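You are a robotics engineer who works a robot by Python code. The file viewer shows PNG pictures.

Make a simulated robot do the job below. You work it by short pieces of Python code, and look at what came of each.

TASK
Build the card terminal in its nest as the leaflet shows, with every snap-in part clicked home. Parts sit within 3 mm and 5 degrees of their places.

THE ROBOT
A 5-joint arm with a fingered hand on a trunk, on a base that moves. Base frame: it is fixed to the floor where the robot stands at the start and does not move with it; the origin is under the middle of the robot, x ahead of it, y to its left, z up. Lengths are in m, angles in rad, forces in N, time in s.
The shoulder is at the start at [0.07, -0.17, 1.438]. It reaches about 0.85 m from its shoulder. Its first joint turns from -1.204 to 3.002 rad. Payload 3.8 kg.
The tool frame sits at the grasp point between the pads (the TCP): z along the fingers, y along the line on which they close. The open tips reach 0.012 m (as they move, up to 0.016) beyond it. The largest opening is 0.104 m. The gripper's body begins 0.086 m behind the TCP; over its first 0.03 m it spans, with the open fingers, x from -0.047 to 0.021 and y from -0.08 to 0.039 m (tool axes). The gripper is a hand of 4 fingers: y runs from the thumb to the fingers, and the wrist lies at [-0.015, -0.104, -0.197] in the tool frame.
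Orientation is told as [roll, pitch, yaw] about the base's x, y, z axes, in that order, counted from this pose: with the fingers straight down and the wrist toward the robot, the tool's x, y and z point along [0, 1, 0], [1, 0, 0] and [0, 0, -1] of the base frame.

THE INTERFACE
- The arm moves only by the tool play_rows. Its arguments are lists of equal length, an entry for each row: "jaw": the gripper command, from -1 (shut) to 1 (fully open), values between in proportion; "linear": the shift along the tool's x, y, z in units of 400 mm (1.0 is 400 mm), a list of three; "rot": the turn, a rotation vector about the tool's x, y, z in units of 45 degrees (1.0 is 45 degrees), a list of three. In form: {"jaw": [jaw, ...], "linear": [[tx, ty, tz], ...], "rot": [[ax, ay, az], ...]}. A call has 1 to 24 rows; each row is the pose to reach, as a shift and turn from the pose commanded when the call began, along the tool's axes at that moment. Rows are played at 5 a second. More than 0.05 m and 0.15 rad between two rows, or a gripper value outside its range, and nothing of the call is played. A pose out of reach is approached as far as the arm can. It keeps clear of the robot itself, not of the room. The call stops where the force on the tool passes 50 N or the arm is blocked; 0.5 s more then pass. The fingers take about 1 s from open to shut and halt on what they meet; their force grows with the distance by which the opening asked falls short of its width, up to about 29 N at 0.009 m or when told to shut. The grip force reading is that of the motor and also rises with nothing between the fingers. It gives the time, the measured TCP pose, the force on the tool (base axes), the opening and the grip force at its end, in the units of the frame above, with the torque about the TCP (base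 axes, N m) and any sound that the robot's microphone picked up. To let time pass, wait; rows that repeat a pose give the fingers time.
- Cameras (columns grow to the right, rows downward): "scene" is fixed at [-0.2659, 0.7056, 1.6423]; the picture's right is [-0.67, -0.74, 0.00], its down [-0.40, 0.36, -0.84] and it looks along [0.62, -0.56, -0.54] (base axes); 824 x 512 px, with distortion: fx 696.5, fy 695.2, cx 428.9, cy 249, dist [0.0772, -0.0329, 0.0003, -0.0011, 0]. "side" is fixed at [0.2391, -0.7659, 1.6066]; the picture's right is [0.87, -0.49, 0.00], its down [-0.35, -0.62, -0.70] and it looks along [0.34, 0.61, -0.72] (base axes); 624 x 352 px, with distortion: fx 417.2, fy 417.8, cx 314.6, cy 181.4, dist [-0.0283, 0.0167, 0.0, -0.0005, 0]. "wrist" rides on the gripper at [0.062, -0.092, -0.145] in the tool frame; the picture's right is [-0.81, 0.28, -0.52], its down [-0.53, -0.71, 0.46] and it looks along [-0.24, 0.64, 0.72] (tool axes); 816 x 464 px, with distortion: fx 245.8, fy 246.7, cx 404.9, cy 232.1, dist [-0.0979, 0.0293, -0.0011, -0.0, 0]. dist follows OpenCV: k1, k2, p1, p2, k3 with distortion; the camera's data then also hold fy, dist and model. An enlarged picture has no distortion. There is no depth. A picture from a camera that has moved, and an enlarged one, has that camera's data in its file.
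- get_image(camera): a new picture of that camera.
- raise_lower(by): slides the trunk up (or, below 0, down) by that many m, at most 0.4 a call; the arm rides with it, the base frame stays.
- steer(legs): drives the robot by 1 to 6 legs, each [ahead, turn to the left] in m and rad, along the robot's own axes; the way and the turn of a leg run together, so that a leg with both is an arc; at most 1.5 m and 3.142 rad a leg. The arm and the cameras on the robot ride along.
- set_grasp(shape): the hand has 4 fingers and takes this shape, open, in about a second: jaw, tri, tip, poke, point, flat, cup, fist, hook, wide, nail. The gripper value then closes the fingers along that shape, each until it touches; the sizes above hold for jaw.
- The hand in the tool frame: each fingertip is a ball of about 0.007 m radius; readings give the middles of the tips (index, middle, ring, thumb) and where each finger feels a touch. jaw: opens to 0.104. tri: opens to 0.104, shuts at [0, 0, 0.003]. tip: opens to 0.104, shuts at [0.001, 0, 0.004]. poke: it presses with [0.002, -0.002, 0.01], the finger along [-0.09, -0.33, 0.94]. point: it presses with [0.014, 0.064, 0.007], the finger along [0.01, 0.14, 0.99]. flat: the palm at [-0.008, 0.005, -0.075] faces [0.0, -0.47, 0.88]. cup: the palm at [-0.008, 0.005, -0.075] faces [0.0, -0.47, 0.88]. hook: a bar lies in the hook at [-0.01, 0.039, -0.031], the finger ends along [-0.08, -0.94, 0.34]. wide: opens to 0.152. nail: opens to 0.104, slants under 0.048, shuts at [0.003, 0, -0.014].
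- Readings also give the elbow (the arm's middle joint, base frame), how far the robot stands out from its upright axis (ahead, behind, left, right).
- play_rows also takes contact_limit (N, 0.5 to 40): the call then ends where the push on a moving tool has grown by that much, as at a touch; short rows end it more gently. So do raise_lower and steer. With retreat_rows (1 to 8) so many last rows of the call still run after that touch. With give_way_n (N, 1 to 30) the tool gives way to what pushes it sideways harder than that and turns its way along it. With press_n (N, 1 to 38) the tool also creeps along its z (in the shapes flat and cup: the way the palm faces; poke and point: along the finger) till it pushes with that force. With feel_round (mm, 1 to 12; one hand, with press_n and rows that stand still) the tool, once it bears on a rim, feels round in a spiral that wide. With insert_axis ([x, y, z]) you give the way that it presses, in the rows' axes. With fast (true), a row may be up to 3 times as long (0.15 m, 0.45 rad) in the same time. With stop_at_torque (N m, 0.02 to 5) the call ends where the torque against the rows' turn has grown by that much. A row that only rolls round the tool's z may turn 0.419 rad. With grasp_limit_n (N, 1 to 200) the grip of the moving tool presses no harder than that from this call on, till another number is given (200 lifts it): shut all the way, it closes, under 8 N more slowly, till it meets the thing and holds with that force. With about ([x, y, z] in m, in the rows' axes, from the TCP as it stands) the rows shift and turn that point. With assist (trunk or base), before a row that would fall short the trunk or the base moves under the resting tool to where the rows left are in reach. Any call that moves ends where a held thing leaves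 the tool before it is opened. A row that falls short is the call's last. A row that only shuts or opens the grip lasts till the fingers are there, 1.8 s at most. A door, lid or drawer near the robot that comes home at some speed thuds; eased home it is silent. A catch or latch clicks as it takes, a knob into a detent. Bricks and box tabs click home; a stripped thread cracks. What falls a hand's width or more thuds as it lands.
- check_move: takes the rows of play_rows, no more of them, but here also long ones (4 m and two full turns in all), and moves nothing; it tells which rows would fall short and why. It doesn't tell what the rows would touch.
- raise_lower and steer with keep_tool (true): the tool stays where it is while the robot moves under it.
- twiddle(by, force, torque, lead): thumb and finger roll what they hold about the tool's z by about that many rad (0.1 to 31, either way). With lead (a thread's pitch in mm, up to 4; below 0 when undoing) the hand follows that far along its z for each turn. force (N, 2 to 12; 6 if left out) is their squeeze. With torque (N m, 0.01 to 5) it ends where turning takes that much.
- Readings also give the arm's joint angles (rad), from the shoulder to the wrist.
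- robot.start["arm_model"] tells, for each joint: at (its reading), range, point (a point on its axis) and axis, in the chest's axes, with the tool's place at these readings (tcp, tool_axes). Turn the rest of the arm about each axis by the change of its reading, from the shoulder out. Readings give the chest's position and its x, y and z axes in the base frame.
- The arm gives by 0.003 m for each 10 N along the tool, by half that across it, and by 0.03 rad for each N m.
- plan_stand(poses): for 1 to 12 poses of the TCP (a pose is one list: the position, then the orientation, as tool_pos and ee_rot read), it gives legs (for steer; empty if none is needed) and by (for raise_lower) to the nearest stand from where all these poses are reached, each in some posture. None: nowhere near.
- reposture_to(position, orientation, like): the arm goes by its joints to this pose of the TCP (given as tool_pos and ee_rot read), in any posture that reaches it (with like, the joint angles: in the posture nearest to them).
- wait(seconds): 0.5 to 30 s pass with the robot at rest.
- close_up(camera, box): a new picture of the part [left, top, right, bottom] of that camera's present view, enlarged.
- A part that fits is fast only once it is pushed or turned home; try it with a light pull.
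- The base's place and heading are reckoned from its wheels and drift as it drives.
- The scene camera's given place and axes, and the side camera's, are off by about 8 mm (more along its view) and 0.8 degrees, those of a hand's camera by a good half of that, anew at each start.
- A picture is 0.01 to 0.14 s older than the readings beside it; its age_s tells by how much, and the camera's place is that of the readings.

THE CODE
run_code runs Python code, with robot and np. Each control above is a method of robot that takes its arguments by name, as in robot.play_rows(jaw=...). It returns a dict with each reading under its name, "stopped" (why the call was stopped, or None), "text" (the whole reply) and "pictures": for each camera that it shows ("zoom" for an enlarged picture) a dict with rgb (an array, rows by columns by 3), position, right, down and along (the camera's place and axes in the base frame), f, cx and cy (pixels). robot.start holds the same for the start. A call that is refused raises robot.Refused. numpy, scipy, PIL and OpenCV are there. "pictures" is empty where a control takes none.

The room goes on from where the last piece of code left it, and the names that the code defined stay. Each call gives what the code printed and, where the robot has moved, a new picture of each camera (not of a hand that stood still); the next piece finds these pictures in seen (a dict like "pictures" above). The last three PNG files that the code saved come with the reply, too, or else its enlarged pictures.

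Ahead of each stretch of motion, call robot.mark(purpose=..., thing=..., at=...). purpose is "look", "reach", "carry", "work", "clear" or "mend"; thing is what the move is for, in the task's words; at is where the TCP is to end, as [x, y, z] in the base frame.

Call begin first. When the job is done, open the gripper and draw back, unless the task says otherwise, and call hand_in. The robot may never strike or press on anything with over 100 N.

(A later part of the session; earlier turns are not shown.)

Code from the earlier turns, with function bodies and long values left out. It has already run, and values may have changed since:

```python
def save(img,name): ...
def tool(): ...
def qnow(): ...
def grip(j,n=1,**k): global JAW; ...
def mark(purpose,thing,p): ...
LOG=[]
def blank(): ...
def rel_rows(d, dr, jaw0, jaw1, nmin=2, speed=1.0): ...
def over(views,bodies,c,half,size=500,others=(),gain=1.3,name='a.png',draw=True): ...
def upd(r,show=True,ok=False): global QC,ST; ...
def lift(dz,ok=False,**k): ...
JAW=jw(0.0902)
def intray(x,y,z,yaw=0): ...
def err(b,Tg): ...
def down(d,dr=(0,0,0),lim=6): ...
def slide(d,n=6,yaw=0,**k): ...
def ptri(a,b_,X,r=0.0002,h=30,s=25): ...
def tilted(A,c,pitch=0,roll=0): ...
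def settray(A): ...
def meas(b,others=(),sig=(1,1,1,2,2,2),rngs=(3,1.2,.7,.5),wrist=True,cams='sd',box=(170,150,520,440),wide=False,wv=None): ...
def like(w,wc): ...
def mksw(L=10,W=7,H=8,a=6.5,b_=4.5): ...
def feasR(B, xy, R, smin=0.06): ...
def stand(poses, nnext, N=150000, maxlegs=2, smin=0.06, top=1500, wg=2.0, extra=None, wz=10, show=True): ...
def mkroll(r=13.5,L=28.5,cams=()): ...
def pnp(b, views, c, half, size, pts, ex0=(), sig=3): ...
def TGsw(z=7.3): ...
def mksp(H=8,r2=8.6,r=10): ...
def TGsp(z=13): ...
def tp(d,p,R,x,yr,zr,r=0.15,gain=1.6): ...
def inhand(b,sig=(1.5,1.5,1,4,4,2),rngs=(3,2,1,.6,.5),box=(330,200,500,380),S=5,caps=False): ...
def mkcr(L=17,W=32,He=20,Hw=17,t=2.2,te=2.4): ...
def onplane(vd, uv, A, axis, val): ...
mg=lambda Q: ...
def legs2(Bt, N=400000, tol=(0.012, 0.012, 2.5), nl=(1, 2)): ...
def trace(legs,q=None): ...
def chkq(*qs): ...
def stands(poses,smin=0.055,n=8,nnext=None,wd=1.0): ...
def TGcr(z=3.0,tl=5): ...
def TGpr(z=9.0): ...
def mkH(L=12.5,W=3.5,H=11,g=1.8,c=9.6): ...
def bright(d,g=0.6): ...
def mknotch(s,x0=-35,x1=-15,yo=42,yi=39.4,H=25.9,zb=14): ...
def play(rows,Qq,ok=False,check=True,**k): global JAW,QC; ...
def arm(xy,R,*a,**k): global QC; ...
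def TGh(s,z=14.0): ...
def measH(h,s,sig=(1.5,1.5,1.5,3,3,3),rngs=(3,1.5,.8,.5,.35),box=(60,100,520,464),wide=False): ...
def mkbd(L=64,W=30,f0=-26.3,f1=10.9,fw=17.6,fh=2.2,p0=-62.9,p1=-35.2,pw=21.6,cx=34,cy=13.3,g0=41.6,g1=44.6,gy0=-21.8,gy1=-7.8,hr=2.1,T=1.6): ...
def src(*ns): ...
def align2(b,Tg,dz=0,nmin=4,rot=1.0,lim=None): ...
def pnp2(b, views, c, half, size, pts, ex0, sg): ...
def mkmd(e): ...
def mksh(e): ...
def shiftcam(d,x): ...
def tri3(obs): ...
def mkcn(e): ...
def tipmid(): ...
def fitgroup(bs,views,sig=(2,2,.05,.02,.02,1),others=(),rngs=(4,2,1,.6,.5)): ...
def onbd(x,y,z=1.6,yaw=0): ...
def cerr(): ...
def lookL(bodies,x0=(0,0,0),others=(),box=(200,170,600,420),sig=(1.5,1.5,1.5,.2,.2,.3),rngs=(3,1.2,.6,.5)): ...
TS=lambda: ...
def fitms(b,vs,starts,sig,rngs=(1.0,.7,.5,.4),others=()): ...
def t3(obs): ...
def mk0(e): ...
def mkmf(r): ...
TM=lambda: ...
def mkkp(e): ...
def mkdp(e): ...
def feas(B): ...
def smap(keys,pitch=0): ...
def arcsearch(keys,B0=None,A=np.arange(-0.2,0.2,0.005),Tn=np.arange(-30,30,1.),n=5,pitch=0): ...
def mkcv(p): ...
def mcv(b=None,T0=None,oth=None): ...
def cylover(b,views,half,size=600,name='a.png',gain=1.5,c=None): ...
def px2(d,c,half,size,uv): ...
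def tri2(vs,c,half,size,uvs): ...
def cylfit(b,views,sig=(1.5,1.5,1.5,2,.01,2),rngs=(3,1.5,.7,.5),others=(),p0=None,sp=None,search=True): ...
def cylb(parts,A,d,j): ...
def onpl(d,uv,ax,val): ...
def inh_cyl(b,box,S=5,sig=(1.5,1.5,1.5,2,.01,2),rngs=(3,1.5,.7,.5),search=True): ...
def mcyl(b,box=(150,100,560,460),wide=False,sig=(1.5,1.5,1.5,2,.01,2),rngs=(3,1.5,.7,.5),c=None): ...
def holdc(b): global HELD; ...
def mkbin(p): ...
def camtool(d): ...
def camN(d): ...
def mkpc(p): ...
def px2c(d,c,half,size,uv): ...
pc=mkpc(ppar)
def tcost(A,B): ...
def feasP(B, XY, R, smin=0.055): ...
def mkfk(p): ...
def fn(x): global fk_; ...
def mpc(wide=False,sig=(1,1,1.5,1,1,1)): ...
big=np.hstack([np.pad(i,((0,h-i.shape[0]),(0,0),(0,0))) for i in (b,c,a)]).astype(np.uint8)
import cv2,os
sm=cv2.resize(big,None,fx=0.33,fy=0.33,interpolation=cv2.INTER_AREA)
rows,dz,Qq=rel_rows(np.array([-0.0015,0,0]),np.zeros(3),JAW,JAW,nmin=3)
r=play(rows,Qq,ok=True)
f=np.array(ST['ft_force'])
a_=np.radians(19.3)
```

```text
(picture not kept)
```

```python
blank()
L=[[x/400,0,0] for x in (1.0,2.0,3.0,3.0,3.0)]
rows=dict(jaw=[JAW]*5,linear=L,rot=[[0,0,0]]*5)
print(robot.check_move(**rows)['text'][:200])
r=upd(robot.play_rows(**rows),ok=True)
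QC=qnow()
print(ST['text'][:560])
def Fu():
    f=np.array(ST['ft_force']);a_=np.radians(19.3)
    print('F uvz',np.round([f[0]*np.cos(a_)+f[1]*np.sin(a_),-f[0]*np.sin(a_)+f[1]*np.cos(a_),f[2]],2),np.round(tool()[0]*1e3,1))
Fu()
fv=mpc()
```

```text
every row is in reach
fingertips at the last pose, as now bent (base frame): [[0.532, -0.054, 0.877], [0.547, -0.048, 0.877], [0.565, -0.048, 0.946], [0.541, -0.056, 0.878]]
t=816.0 tcp [66.6  1.  60. ] rpy [-0.74 -0.63 90.71] F [1.7, -2.4, 8.5] w 0.0001 gf 15.1  {'mean force': [1.14, -2.44, 8.44]}
time: 816.0
tool_pos: [0.5423, -0.0514, 0.881]
ee_rot: [-0.013, -0.011, 1.921]
ft_force: [1.7, -2.4, 8.5]
mean force: [1.14, -2.44, 8.44]
moment: [-0.07, 0.01, 0.05]
gripper_width: 0.0001
grip_force: 15.1
shape: tri
fingertips: [[0.0082, 0.0023, 0.0034], [-0.008, 0.0011, 0.0031], [-0.0243, -0.0035, -0.0664], [-0.0002, -0.0041, 0.0024]]
joint angles: [-1.0, 2.053, 0.0, 1.59, 0.0, 0.717, 0.881]
elbow: [0.4429, -0.2156, 1.3081]
joints allow a turn about the tool's z of: [0.0, -0.524]
trunk travel left (down, up): [-0.702, 0.238]
robot x, y, heading: [0.0062
F uvz [ 0.81 -2.83  8.5 ] [66.6  1.  60. ]
tray [ 0.61  0.48  9.97  0.2   0.05 -0.05]
fit [((299, 265), 'inl 237', '0.05'), ((287, 251), 'inl 234', '0.06')] sd [0.05 0.06 0.05 0.09 0.11 0.09]
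paper cover [70.07  0.97 49.78 -0.06 -0.03  0.03]
[ 1.07  0.21 -0.13  0.08 -0.07 -0.26]
at 816 s; pictures: scene, wrist, side, z.png
```

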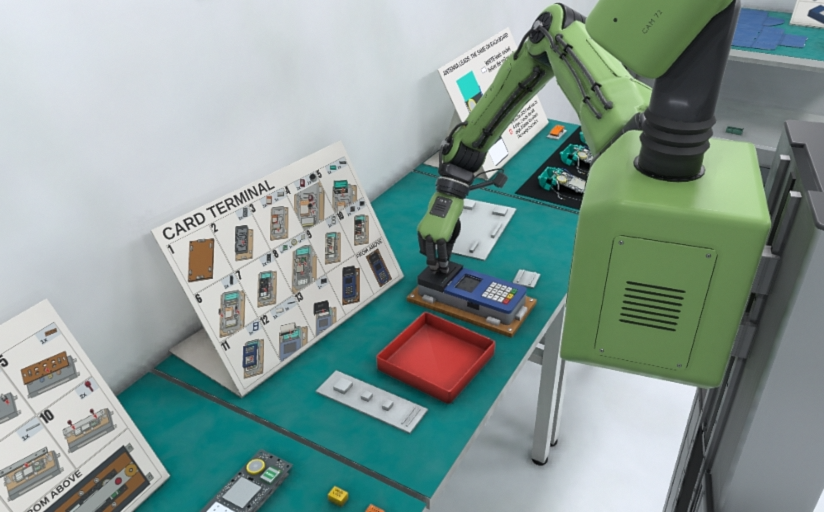

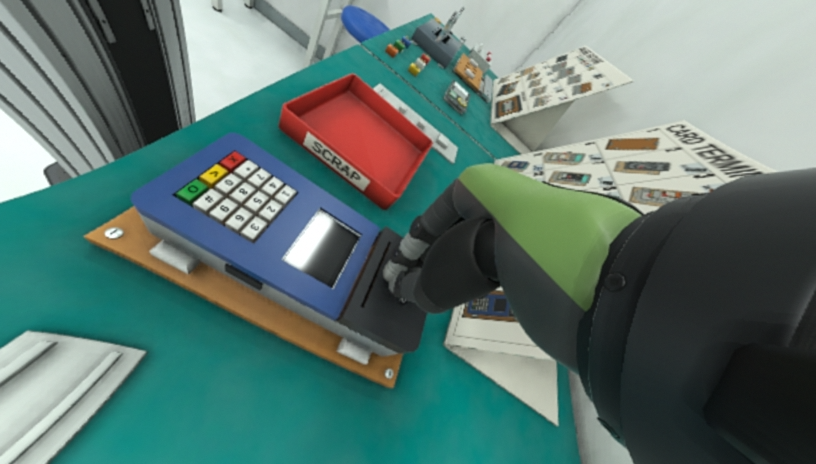

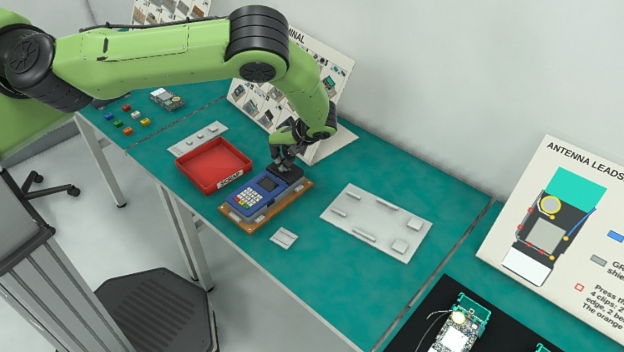

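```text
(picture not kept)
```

```python
blank()
fv=mpc()
over(fv,[pc],np.array([88,36,38.]),22,size=600,draw=False,gain=2.0,name='a.png')
over(fv,[pc],np.array([88,-36,38.]),22,size=600,draw=False,gain=2.0,name='b.png')
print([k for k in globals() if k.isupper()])
```

```text
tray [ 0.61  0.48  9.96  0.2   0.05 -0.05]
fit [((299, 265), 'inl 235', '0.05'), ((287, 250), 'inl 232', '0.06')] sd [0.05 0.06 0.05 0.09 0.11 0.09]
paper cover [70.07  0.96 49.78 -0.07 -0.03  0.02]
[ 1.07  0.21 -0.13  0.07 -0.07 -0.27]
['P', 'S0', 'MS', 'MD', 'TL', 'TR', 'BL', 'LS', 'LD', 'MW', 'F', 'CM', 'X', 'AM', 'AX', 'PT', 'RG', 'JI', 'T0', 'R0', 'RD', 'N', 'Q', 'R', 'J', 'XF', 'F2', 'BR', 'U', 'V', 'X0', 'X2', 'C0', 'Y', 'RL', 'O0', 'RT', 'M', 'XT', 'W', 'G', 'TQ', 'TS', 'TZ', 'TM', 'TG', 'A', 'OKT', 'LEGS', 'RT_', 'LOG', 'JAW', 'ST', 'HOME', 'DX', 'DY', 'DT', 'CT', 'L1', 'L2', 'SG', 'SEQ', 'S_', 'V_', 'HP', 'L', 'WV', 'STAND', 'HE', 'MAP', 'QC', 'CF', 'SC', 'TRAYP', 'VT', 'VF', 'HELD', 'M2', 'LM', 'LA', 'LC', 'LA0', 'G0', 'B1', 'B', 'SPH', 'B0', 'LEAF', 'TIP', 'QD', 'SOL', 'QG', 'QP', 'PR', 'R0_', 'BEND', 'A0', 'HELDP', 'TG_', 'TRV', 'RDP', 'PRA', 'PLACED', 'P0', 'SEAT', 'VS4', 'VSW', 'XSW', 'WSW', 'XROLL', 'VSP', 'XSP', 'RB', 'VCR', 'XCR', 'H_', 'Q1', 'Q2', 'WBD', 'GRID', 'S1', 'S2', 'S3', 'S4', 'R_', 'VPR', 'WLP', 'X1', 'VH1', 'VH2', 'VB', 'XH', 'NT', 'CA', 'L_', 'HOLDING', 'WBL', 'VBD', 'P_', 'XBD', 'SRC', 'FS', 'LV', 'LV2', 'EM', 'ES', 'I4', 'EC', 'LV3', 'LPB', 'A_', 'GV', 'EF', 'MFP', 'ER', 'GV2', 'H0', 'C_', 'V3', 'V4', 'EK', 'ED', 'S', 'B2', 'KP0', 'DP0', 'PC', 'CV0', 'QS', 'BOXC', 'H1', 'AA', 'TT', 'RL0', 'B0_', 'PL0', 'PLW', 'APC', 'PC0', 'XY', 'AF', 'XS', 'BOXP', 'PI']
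at 816 s; pictures: z.png, a.png, b.png
```

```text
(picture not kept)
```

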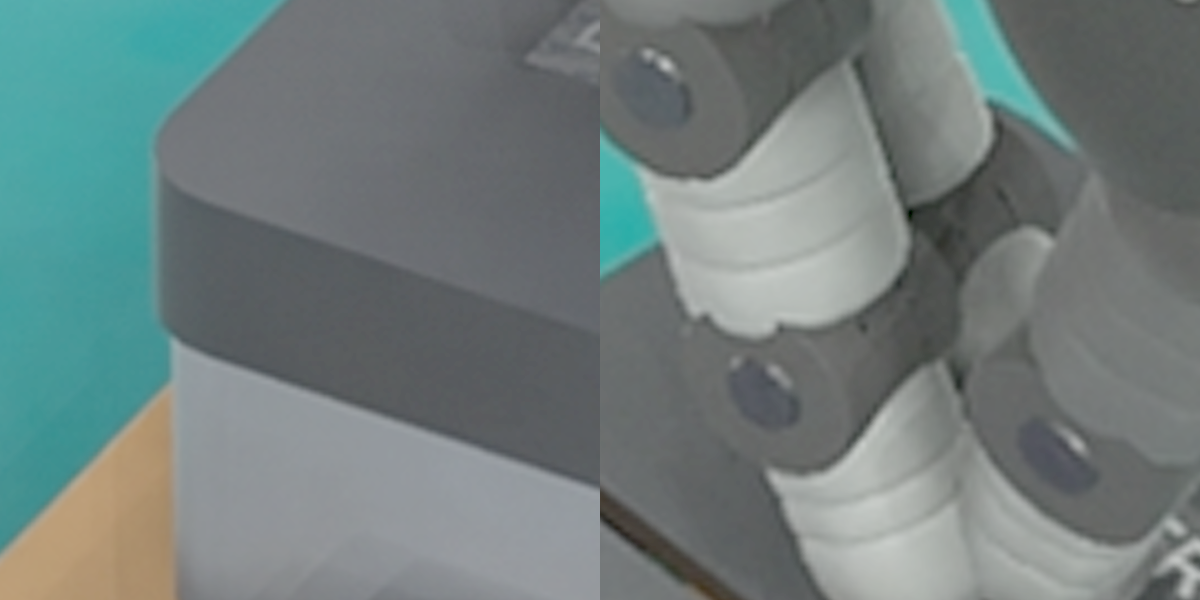

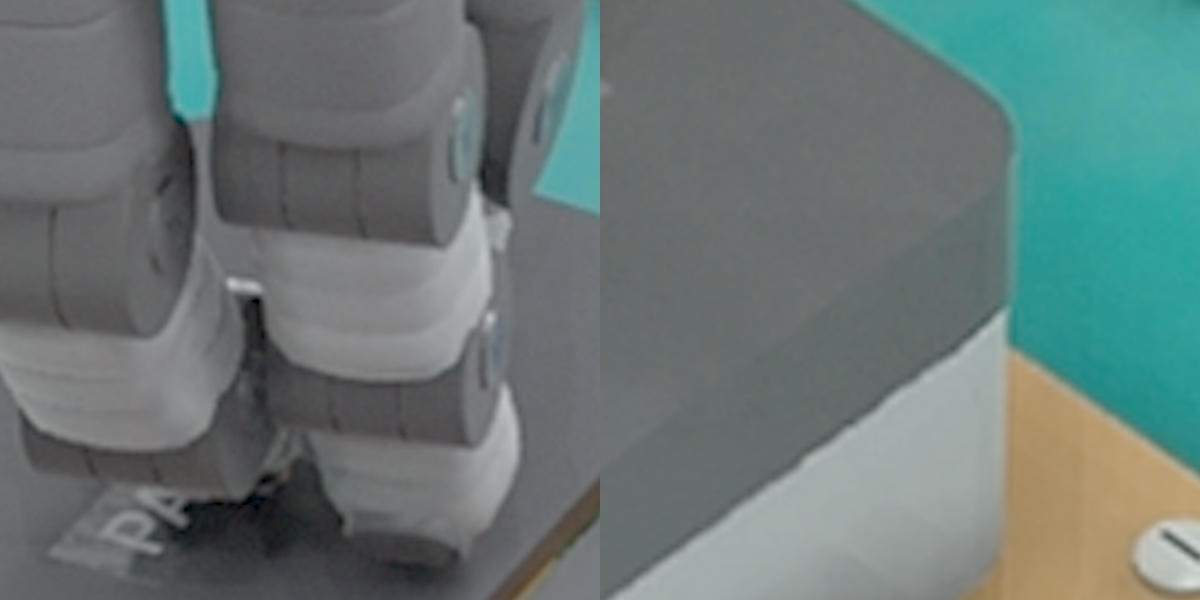

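```python
blank()
print(type(LOG),len(LOG),type(LOG[-1]))
def tx(e): 
    return e if isinstance(e,str) else (e.get('text','') if isinstance(e,dict) else str(e))
import re
for i,e in enumerate(LOG):
    t=tx(e)
    if 'heard' in t:
        for j in (i-1,i):
            s=tx(LOG[j])
            print(j,' | '.join(l for l in s.split('\n') if re.match('time|tool_pos|ft_force|gripper_w|grip_f|heard|stopp',l))[:260] if '\n' in s else s[:260])
        print()
```

```text
<class 'list'> 528 <class 'dict'>
78 time: 153.2 | tool_pos: [0.4751, -0.057, 0.854] | ft_force: [0.2, -0.8, -1.2] | gripper_width: 0.0499 | grip_force: 7.3
79 time: 154.6 | tool_pos: [0.4743, -0.056, 0.8493] | ft_force: [-0.1, -0.1, 2.7] | gripper_width: 0.0495 | grip_force: 4.8 | heard: snap | stopped: the force on the tool changed by as much as was asked; the commanded pose is now the measured one

113 time: 203.7 | tool_pos: [0.4267, -0.0932, 0.8502] | ft_force: [-0.6, -0.9, 1.5] | gripper_width: 0.031 | grip_force: 5.8 | stopped: the force on the tool changed by as much as was asked; the commanded pose is now the measured one
114 time: 205.0 | tool_pos: [0.4265, -0.0933, 0.8505] | ft_force: [-0.4, -0.4, 2.0] | gripper_width: 0.033 | grip_force: 0.0 | heard: pop

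116 time: 207.8 | tool_pos: [0.4248, -0.0942, 0.8622] | ft_force: [0.0, -0.1, -0.2] | gripper_width: 0.0 | grip_force: 6.3
117 time: 209.2 | tool_pos: [0.4252, -0.0946, 0.8531] | ft_force: [0.3, 0.0, 2.3] | gripper_width: 0.0 | grip_force: 6.0 | heard: snap | stopped: the force on the tool changed by as much as was asked; the commanded pose is now the measured one

119 time: 210.7 | tool_pos: [0.4759, -0.0586, 0.8751] | ft_force: [-0.6, -0.1, 0.4] | gripper_width: 0.0 | grip_force: 6.1
120 time: 212.7 | tool_pos: [0.4776, -0.06, 0.8562] | ft_force: [0.4, -0.6, 0.3] | gripper_width: 0.0 | grip_force: 6.1 | heard: snap | stopped: the force on the tool changed by as much as was asked; the commanded pose is now the measured one

140 time: 241.6 | tool_pos: [0.4995, -0.0852, 0.8589] | ft_force: [-0.1, 0.6, 0.1] | gripper_width: 0.0001 | grip_force: 5.0
141 time: 242.9 | tool_pos: [0.4994, -0.0852, 0.8571] | ft_force: [0.5, 0.3, 0.8] | gripper_width: 0.0001 | grip_force: 4.6 | heard: snap | stopped: the force on the tool changed by as much as was asked; the commanded pose is now the measured one

179 time: 291.1 | tool_pos: [0.4686, -0.0958, 0.864] | ft_force: [-0.3, 0.3, -0.4] | gripper_width: 0.0 | grip_force: 4.3
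180 time: 293.1 | tool_pos: [0.4682, -0.0944, 0.8529] | ft_force: [0.1, -0.1, 2.1] | gripper_width: 0.0 | grip_force: 5.1 | heard: snap | stopped: the force on the tool changed by as much as was asked; the commanded pose is now the measured one

196 time: 322.7 | tool_pos: [0.5394, -0.0487, 0.8584] | ft_force: [0.0, 0.4, -0.2] | gripper_width: 0.0 | grip_force: 7.0
197 time: 324.3 | tool_pos: [0.5394, -0.0478, 0.8484] | ft_force: [-0.4, -2.2, 2.7] | gripper_width: 0.0 | grip_force: 7.2 | heard: snap | stopped: the force on the tool changed by as much as was asked; the commanded pose is now the measured one

219 time: 355.9 | tool_pos: [0.5279, -0.0478, 0.8772] | ft_force: [0.4, -0.8, -0.2] | gripper_width: 0.0028 | grip_force: 0.0
220 time: 357.7 | tool_pos: [0.5294, -0.0468, 0.8656] | ft_force: [-0.3, -0.4, 2.5] | gripper_width: 0.0015 | grip_force: 0.0 | heard: snap | stopped: the force on the tool changed by as much as was asked; the commanded pose is now the measured one

311 time: 492.4 | tool_pos: [0.4901, -0.0891, 0.889] | ft_force: [-0.2, 0.3, -0.6] | gripper_width: 0.0003 | grip_force: 14.7
312 time: 495.0 | tool_pos: [0.4912, -0.0879, 0.8631] | ft_force: [0.8, -0.1, 0.9] | gripper_width: 0.0003 | grip_force: 15.2 | heard: snap | stopped: the force on the tool changed by as much as was asked; the commanded pose is now the measured one

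329 time: 522.0 | tool_pos: [0.4808, -0.0589, 0.8433] | ft_force: [-0.4, 0.0, 1.4] | gripper_width: 0.0173 | grip_force: 5.0
330 time: 523.1 | tool_pos: [0.4806, -0.059, 0.8429] | ft_force: [-0.5, 0.0, 0.9] | gripper_width: 0.0228 | grip_force: 0.0 | heard: snap

359 time: 561.6 | tool_pos: [0.4458, -0.0806, 0.8508] | ft_force: [0.8, -0.4, 0.0] | gripper_width: 0.0055 | grip_force: 0.1
360 time: 563.0 | tool_pos: [0.4466, -0.0797, 0.8412] | ft_force: [0.5, 0.3, 2.3] | gripper_width: 0.0 | grip_force: 9.9 | heard: snap | stopped: the force on the tool changed by as much as was asked; the commanded pose is now the measured one

384 time: 601.2 | tool_pos: [0.4613, -0.0791, 0.8492] | ft_force: [-0.4, -0.9, -0.8] | gripper_width: 0.0052 | grip_force: 2.4
385 time: 602.2 | tool_pos: [0.4611, -0.0778, 0.8474] | ft_force: [1.9, -0.4, 1.3] | gripper_width: 0.0061 | grip_force: 2.8 | heard: snap | stopped: the force on the tool changed by as much as was asked; the commanded pose is now the measured one

447 time: 698.9 | tool_pos: [0.45, -0.0832, 0.8635] | ft_force: [-0.7, -0.2, 0.9] | gripper_width: 0.0801 | grip_force: 5.9
448 time: 699.8 | tool_pos: [0.4495, -0.0823, 0.8632] | ft_force: [0.3, 0.0, 6.5] | gripper_width: 0.0801 | grip_force: 5.9 | heard: snap

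485 time: 750.6 | tool_pos: [0.526, -0.0539, 0.8838] | ft_force: [0.2, -0.5, 0.3] | gripper_width: 0.0258 | grip_force: 0.1
486 time: 752.1 | tool_pos: [0.5268, -0.0547, 0.8735] | ft_force: [-0.7, -0.6, 3.4] | gripper_width: 0.0217 | grip_force: 0.1 | heard: snap | stopped: the force on the tool changed by as much as was asked; the commanded pose is now the measured one

521 time: 806.0 | tool_pos: [0.5489, -0.0482, 0.8634] | ft_force: [-0.8, -1.2, 6.3] | gripper_width: 0.0795 | grip_force: 6.5
522 time: 808.6 | tool_pos: [0.5499, -0.0475, 0.8641] | ft_force: [-0.1, 0.2, -0.2] | gripper_width: 0.095 | grip_force: 0.0 | heard: snap
at 816 s; pictures: z.png
```

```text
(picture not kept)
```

```python
blank()
p,_=tool()
mark('clear','paper cover',p+np.array([0,0,0.16]))
lift(0.16)
grip(1,1,grasp_limit_n=200)
QC=qnow()
fv=mpc()
mcv()
over(fv,[pc],np.array([0,0,30.]),125,size=800,draw=False,gain=1.4,name='a.png')
print([e.get('heard') for e in LOG[-6:]])
```

```text
t=818.3 tcp [ 66.4   1.4 216.7] rpy [-0.63 -0.8  90.71] F [-0.6, -0.5, 0.3] w 0.0001 gf 14.7  
t=823.5 tcp [ 66.3   1.5 216.5] rpy [-0.63 -0.8  90.71] F [0.3, 0.0, -0.4] w 0.0967 gf 0.0  {'mean force': [0.04, 0.02, 0.04]}
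tray [ 0.6   0.46  9.97  0.21  0.05 -0.05]
fit [((327, 300), 'inl 276', '0.04'), ((327, 292), 'inl 284', '0.04')] sd [0.04 0.04 0.04 0.06 0.09 0.08]
paper cover [70.06  0.95 49.82 -0.04  0.01  0.  ]
[ 1.09  0.21 -0.09  0.05 -0.04 -0.24]
tray [ 0.74  0.43  9.99  0.21  0.05 -0.05]
fit [((582, 582), 'inl 551', '0.07'), ((584, 581), 'inl 543', '0.04')] sd [0.03 0.03 0.03 0.05 0.03 0.04]
front cover [-29.37   0.35  44.04   0.24   0.07  -0.  ]
[-0.22 -0.    0.02  0.05  0.02  0.03]
[None, None, None, None, None, None]
at 830 s; pictures: scene, wrist, side, z.png, a.png
```

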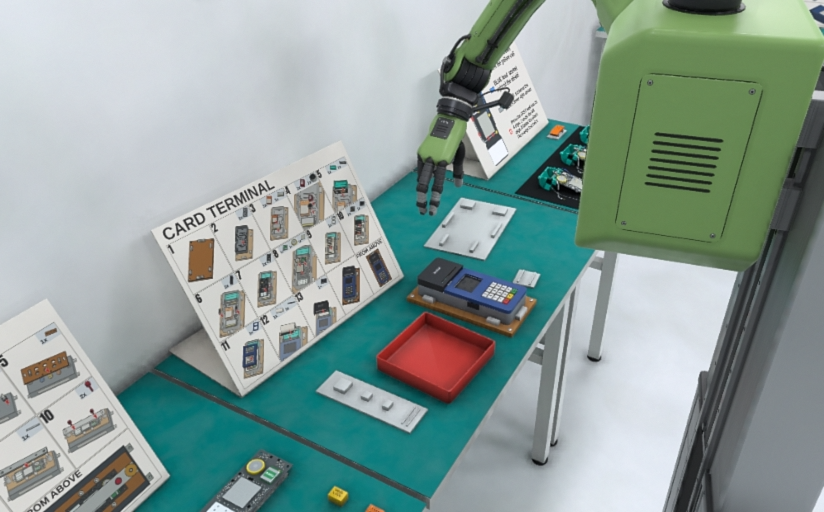

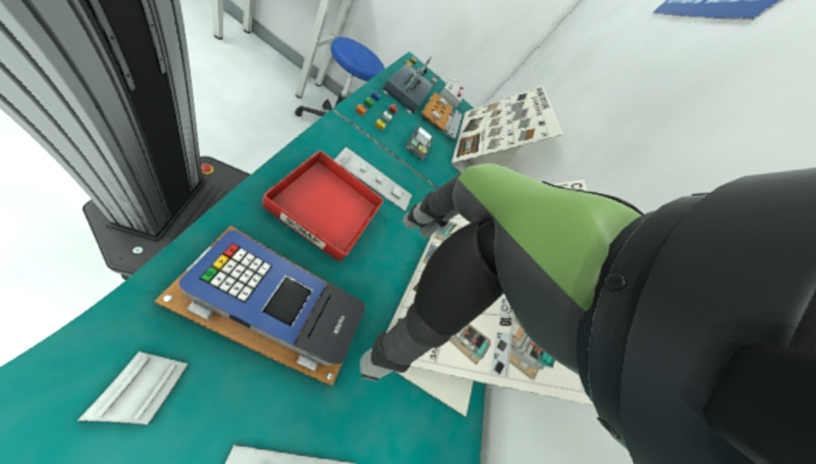

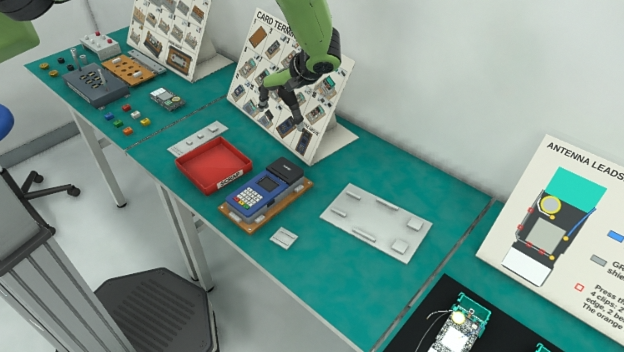

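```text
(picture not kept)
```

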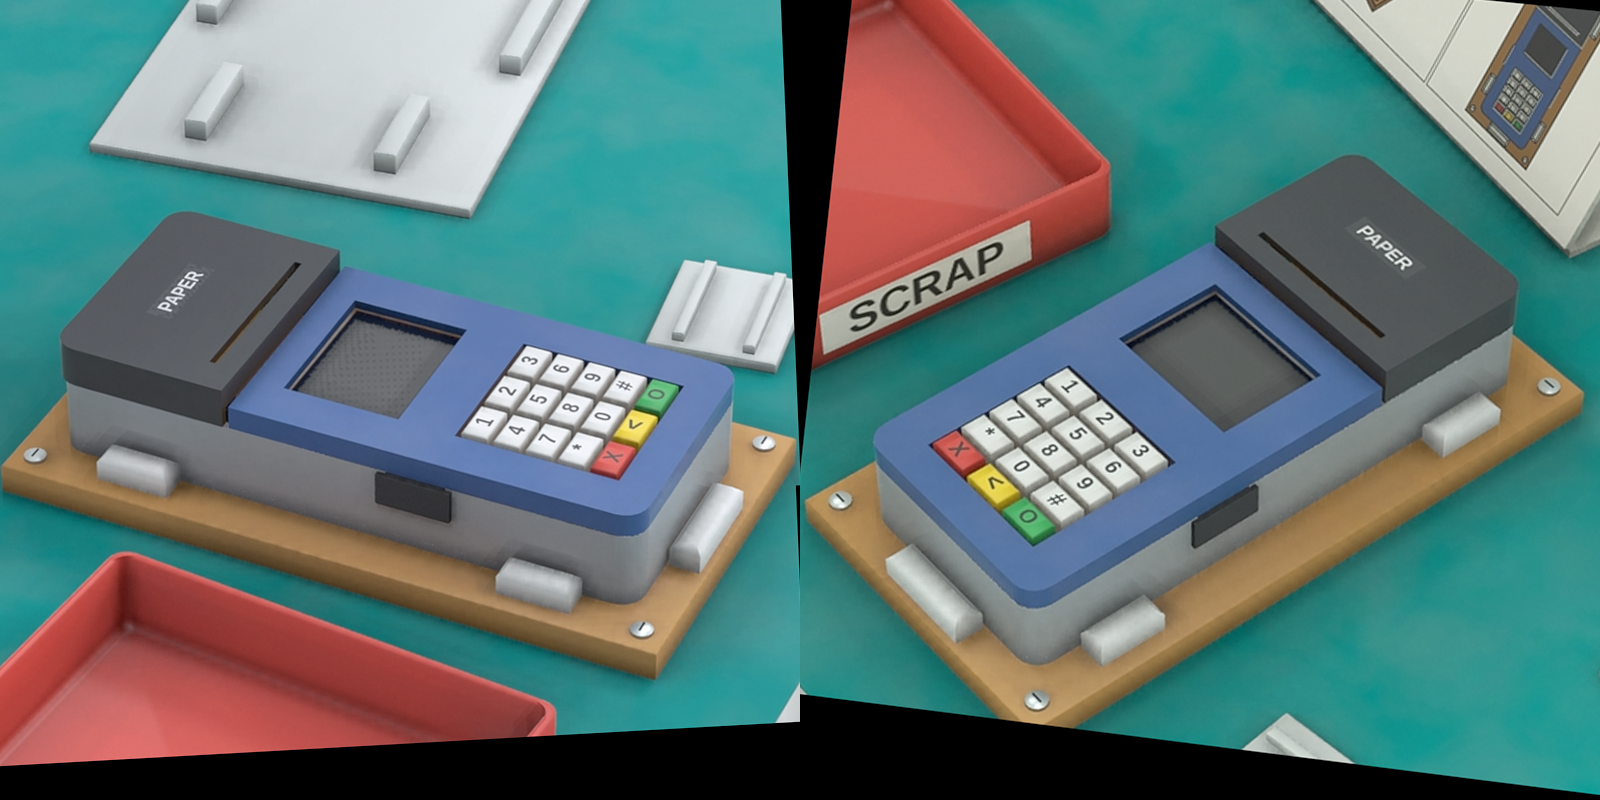

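```python
blank()
print([re.findall('heard: .*',e['text']) for e in LOG[521:]])
for cam,nm in (('scene','a.png'),('side','b.png')):
    s=robot.start['pictures'][cam]['rgb']; n=robot.get_image(camera=cam)['pictures'][cam]['rgb']
    save(np.hstack([s,n]),nm)
```

```text
[[], ['heard: snap'], [], [], [], [], [], [], []]
at 833 s; pictures: z.png, a.png, b.png
```

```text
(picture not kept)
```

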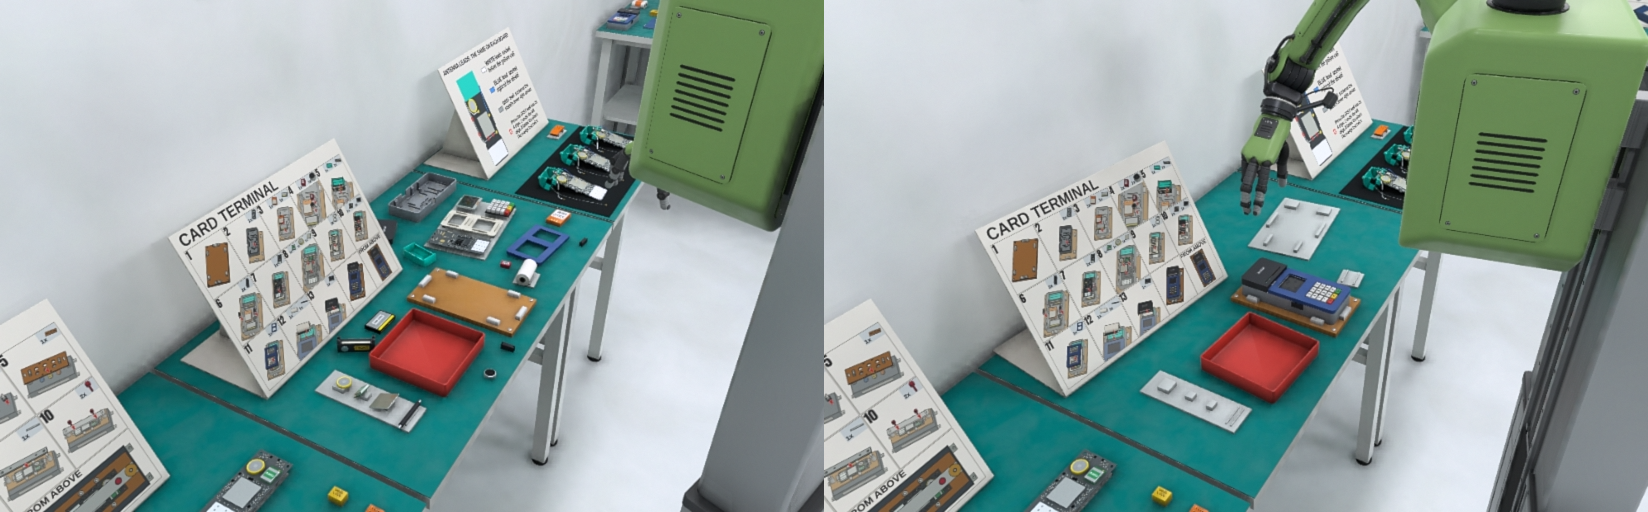

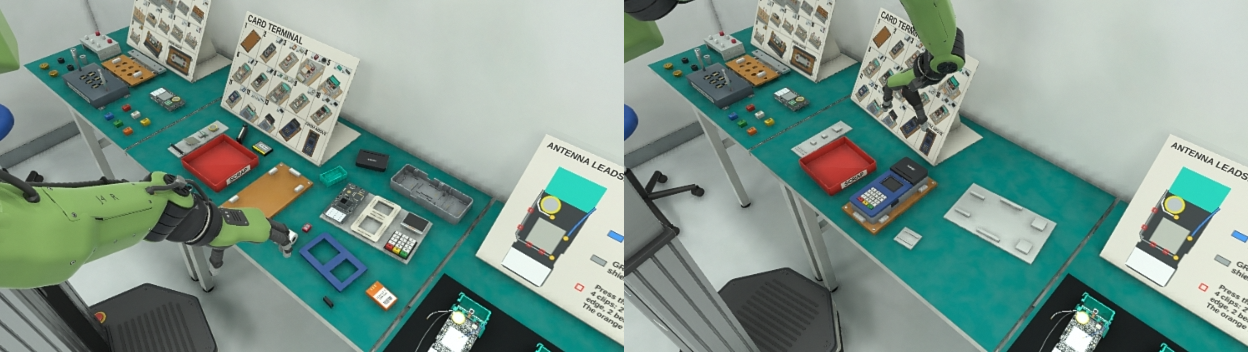

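Request:
hand_in()

```text
Handed in.
```

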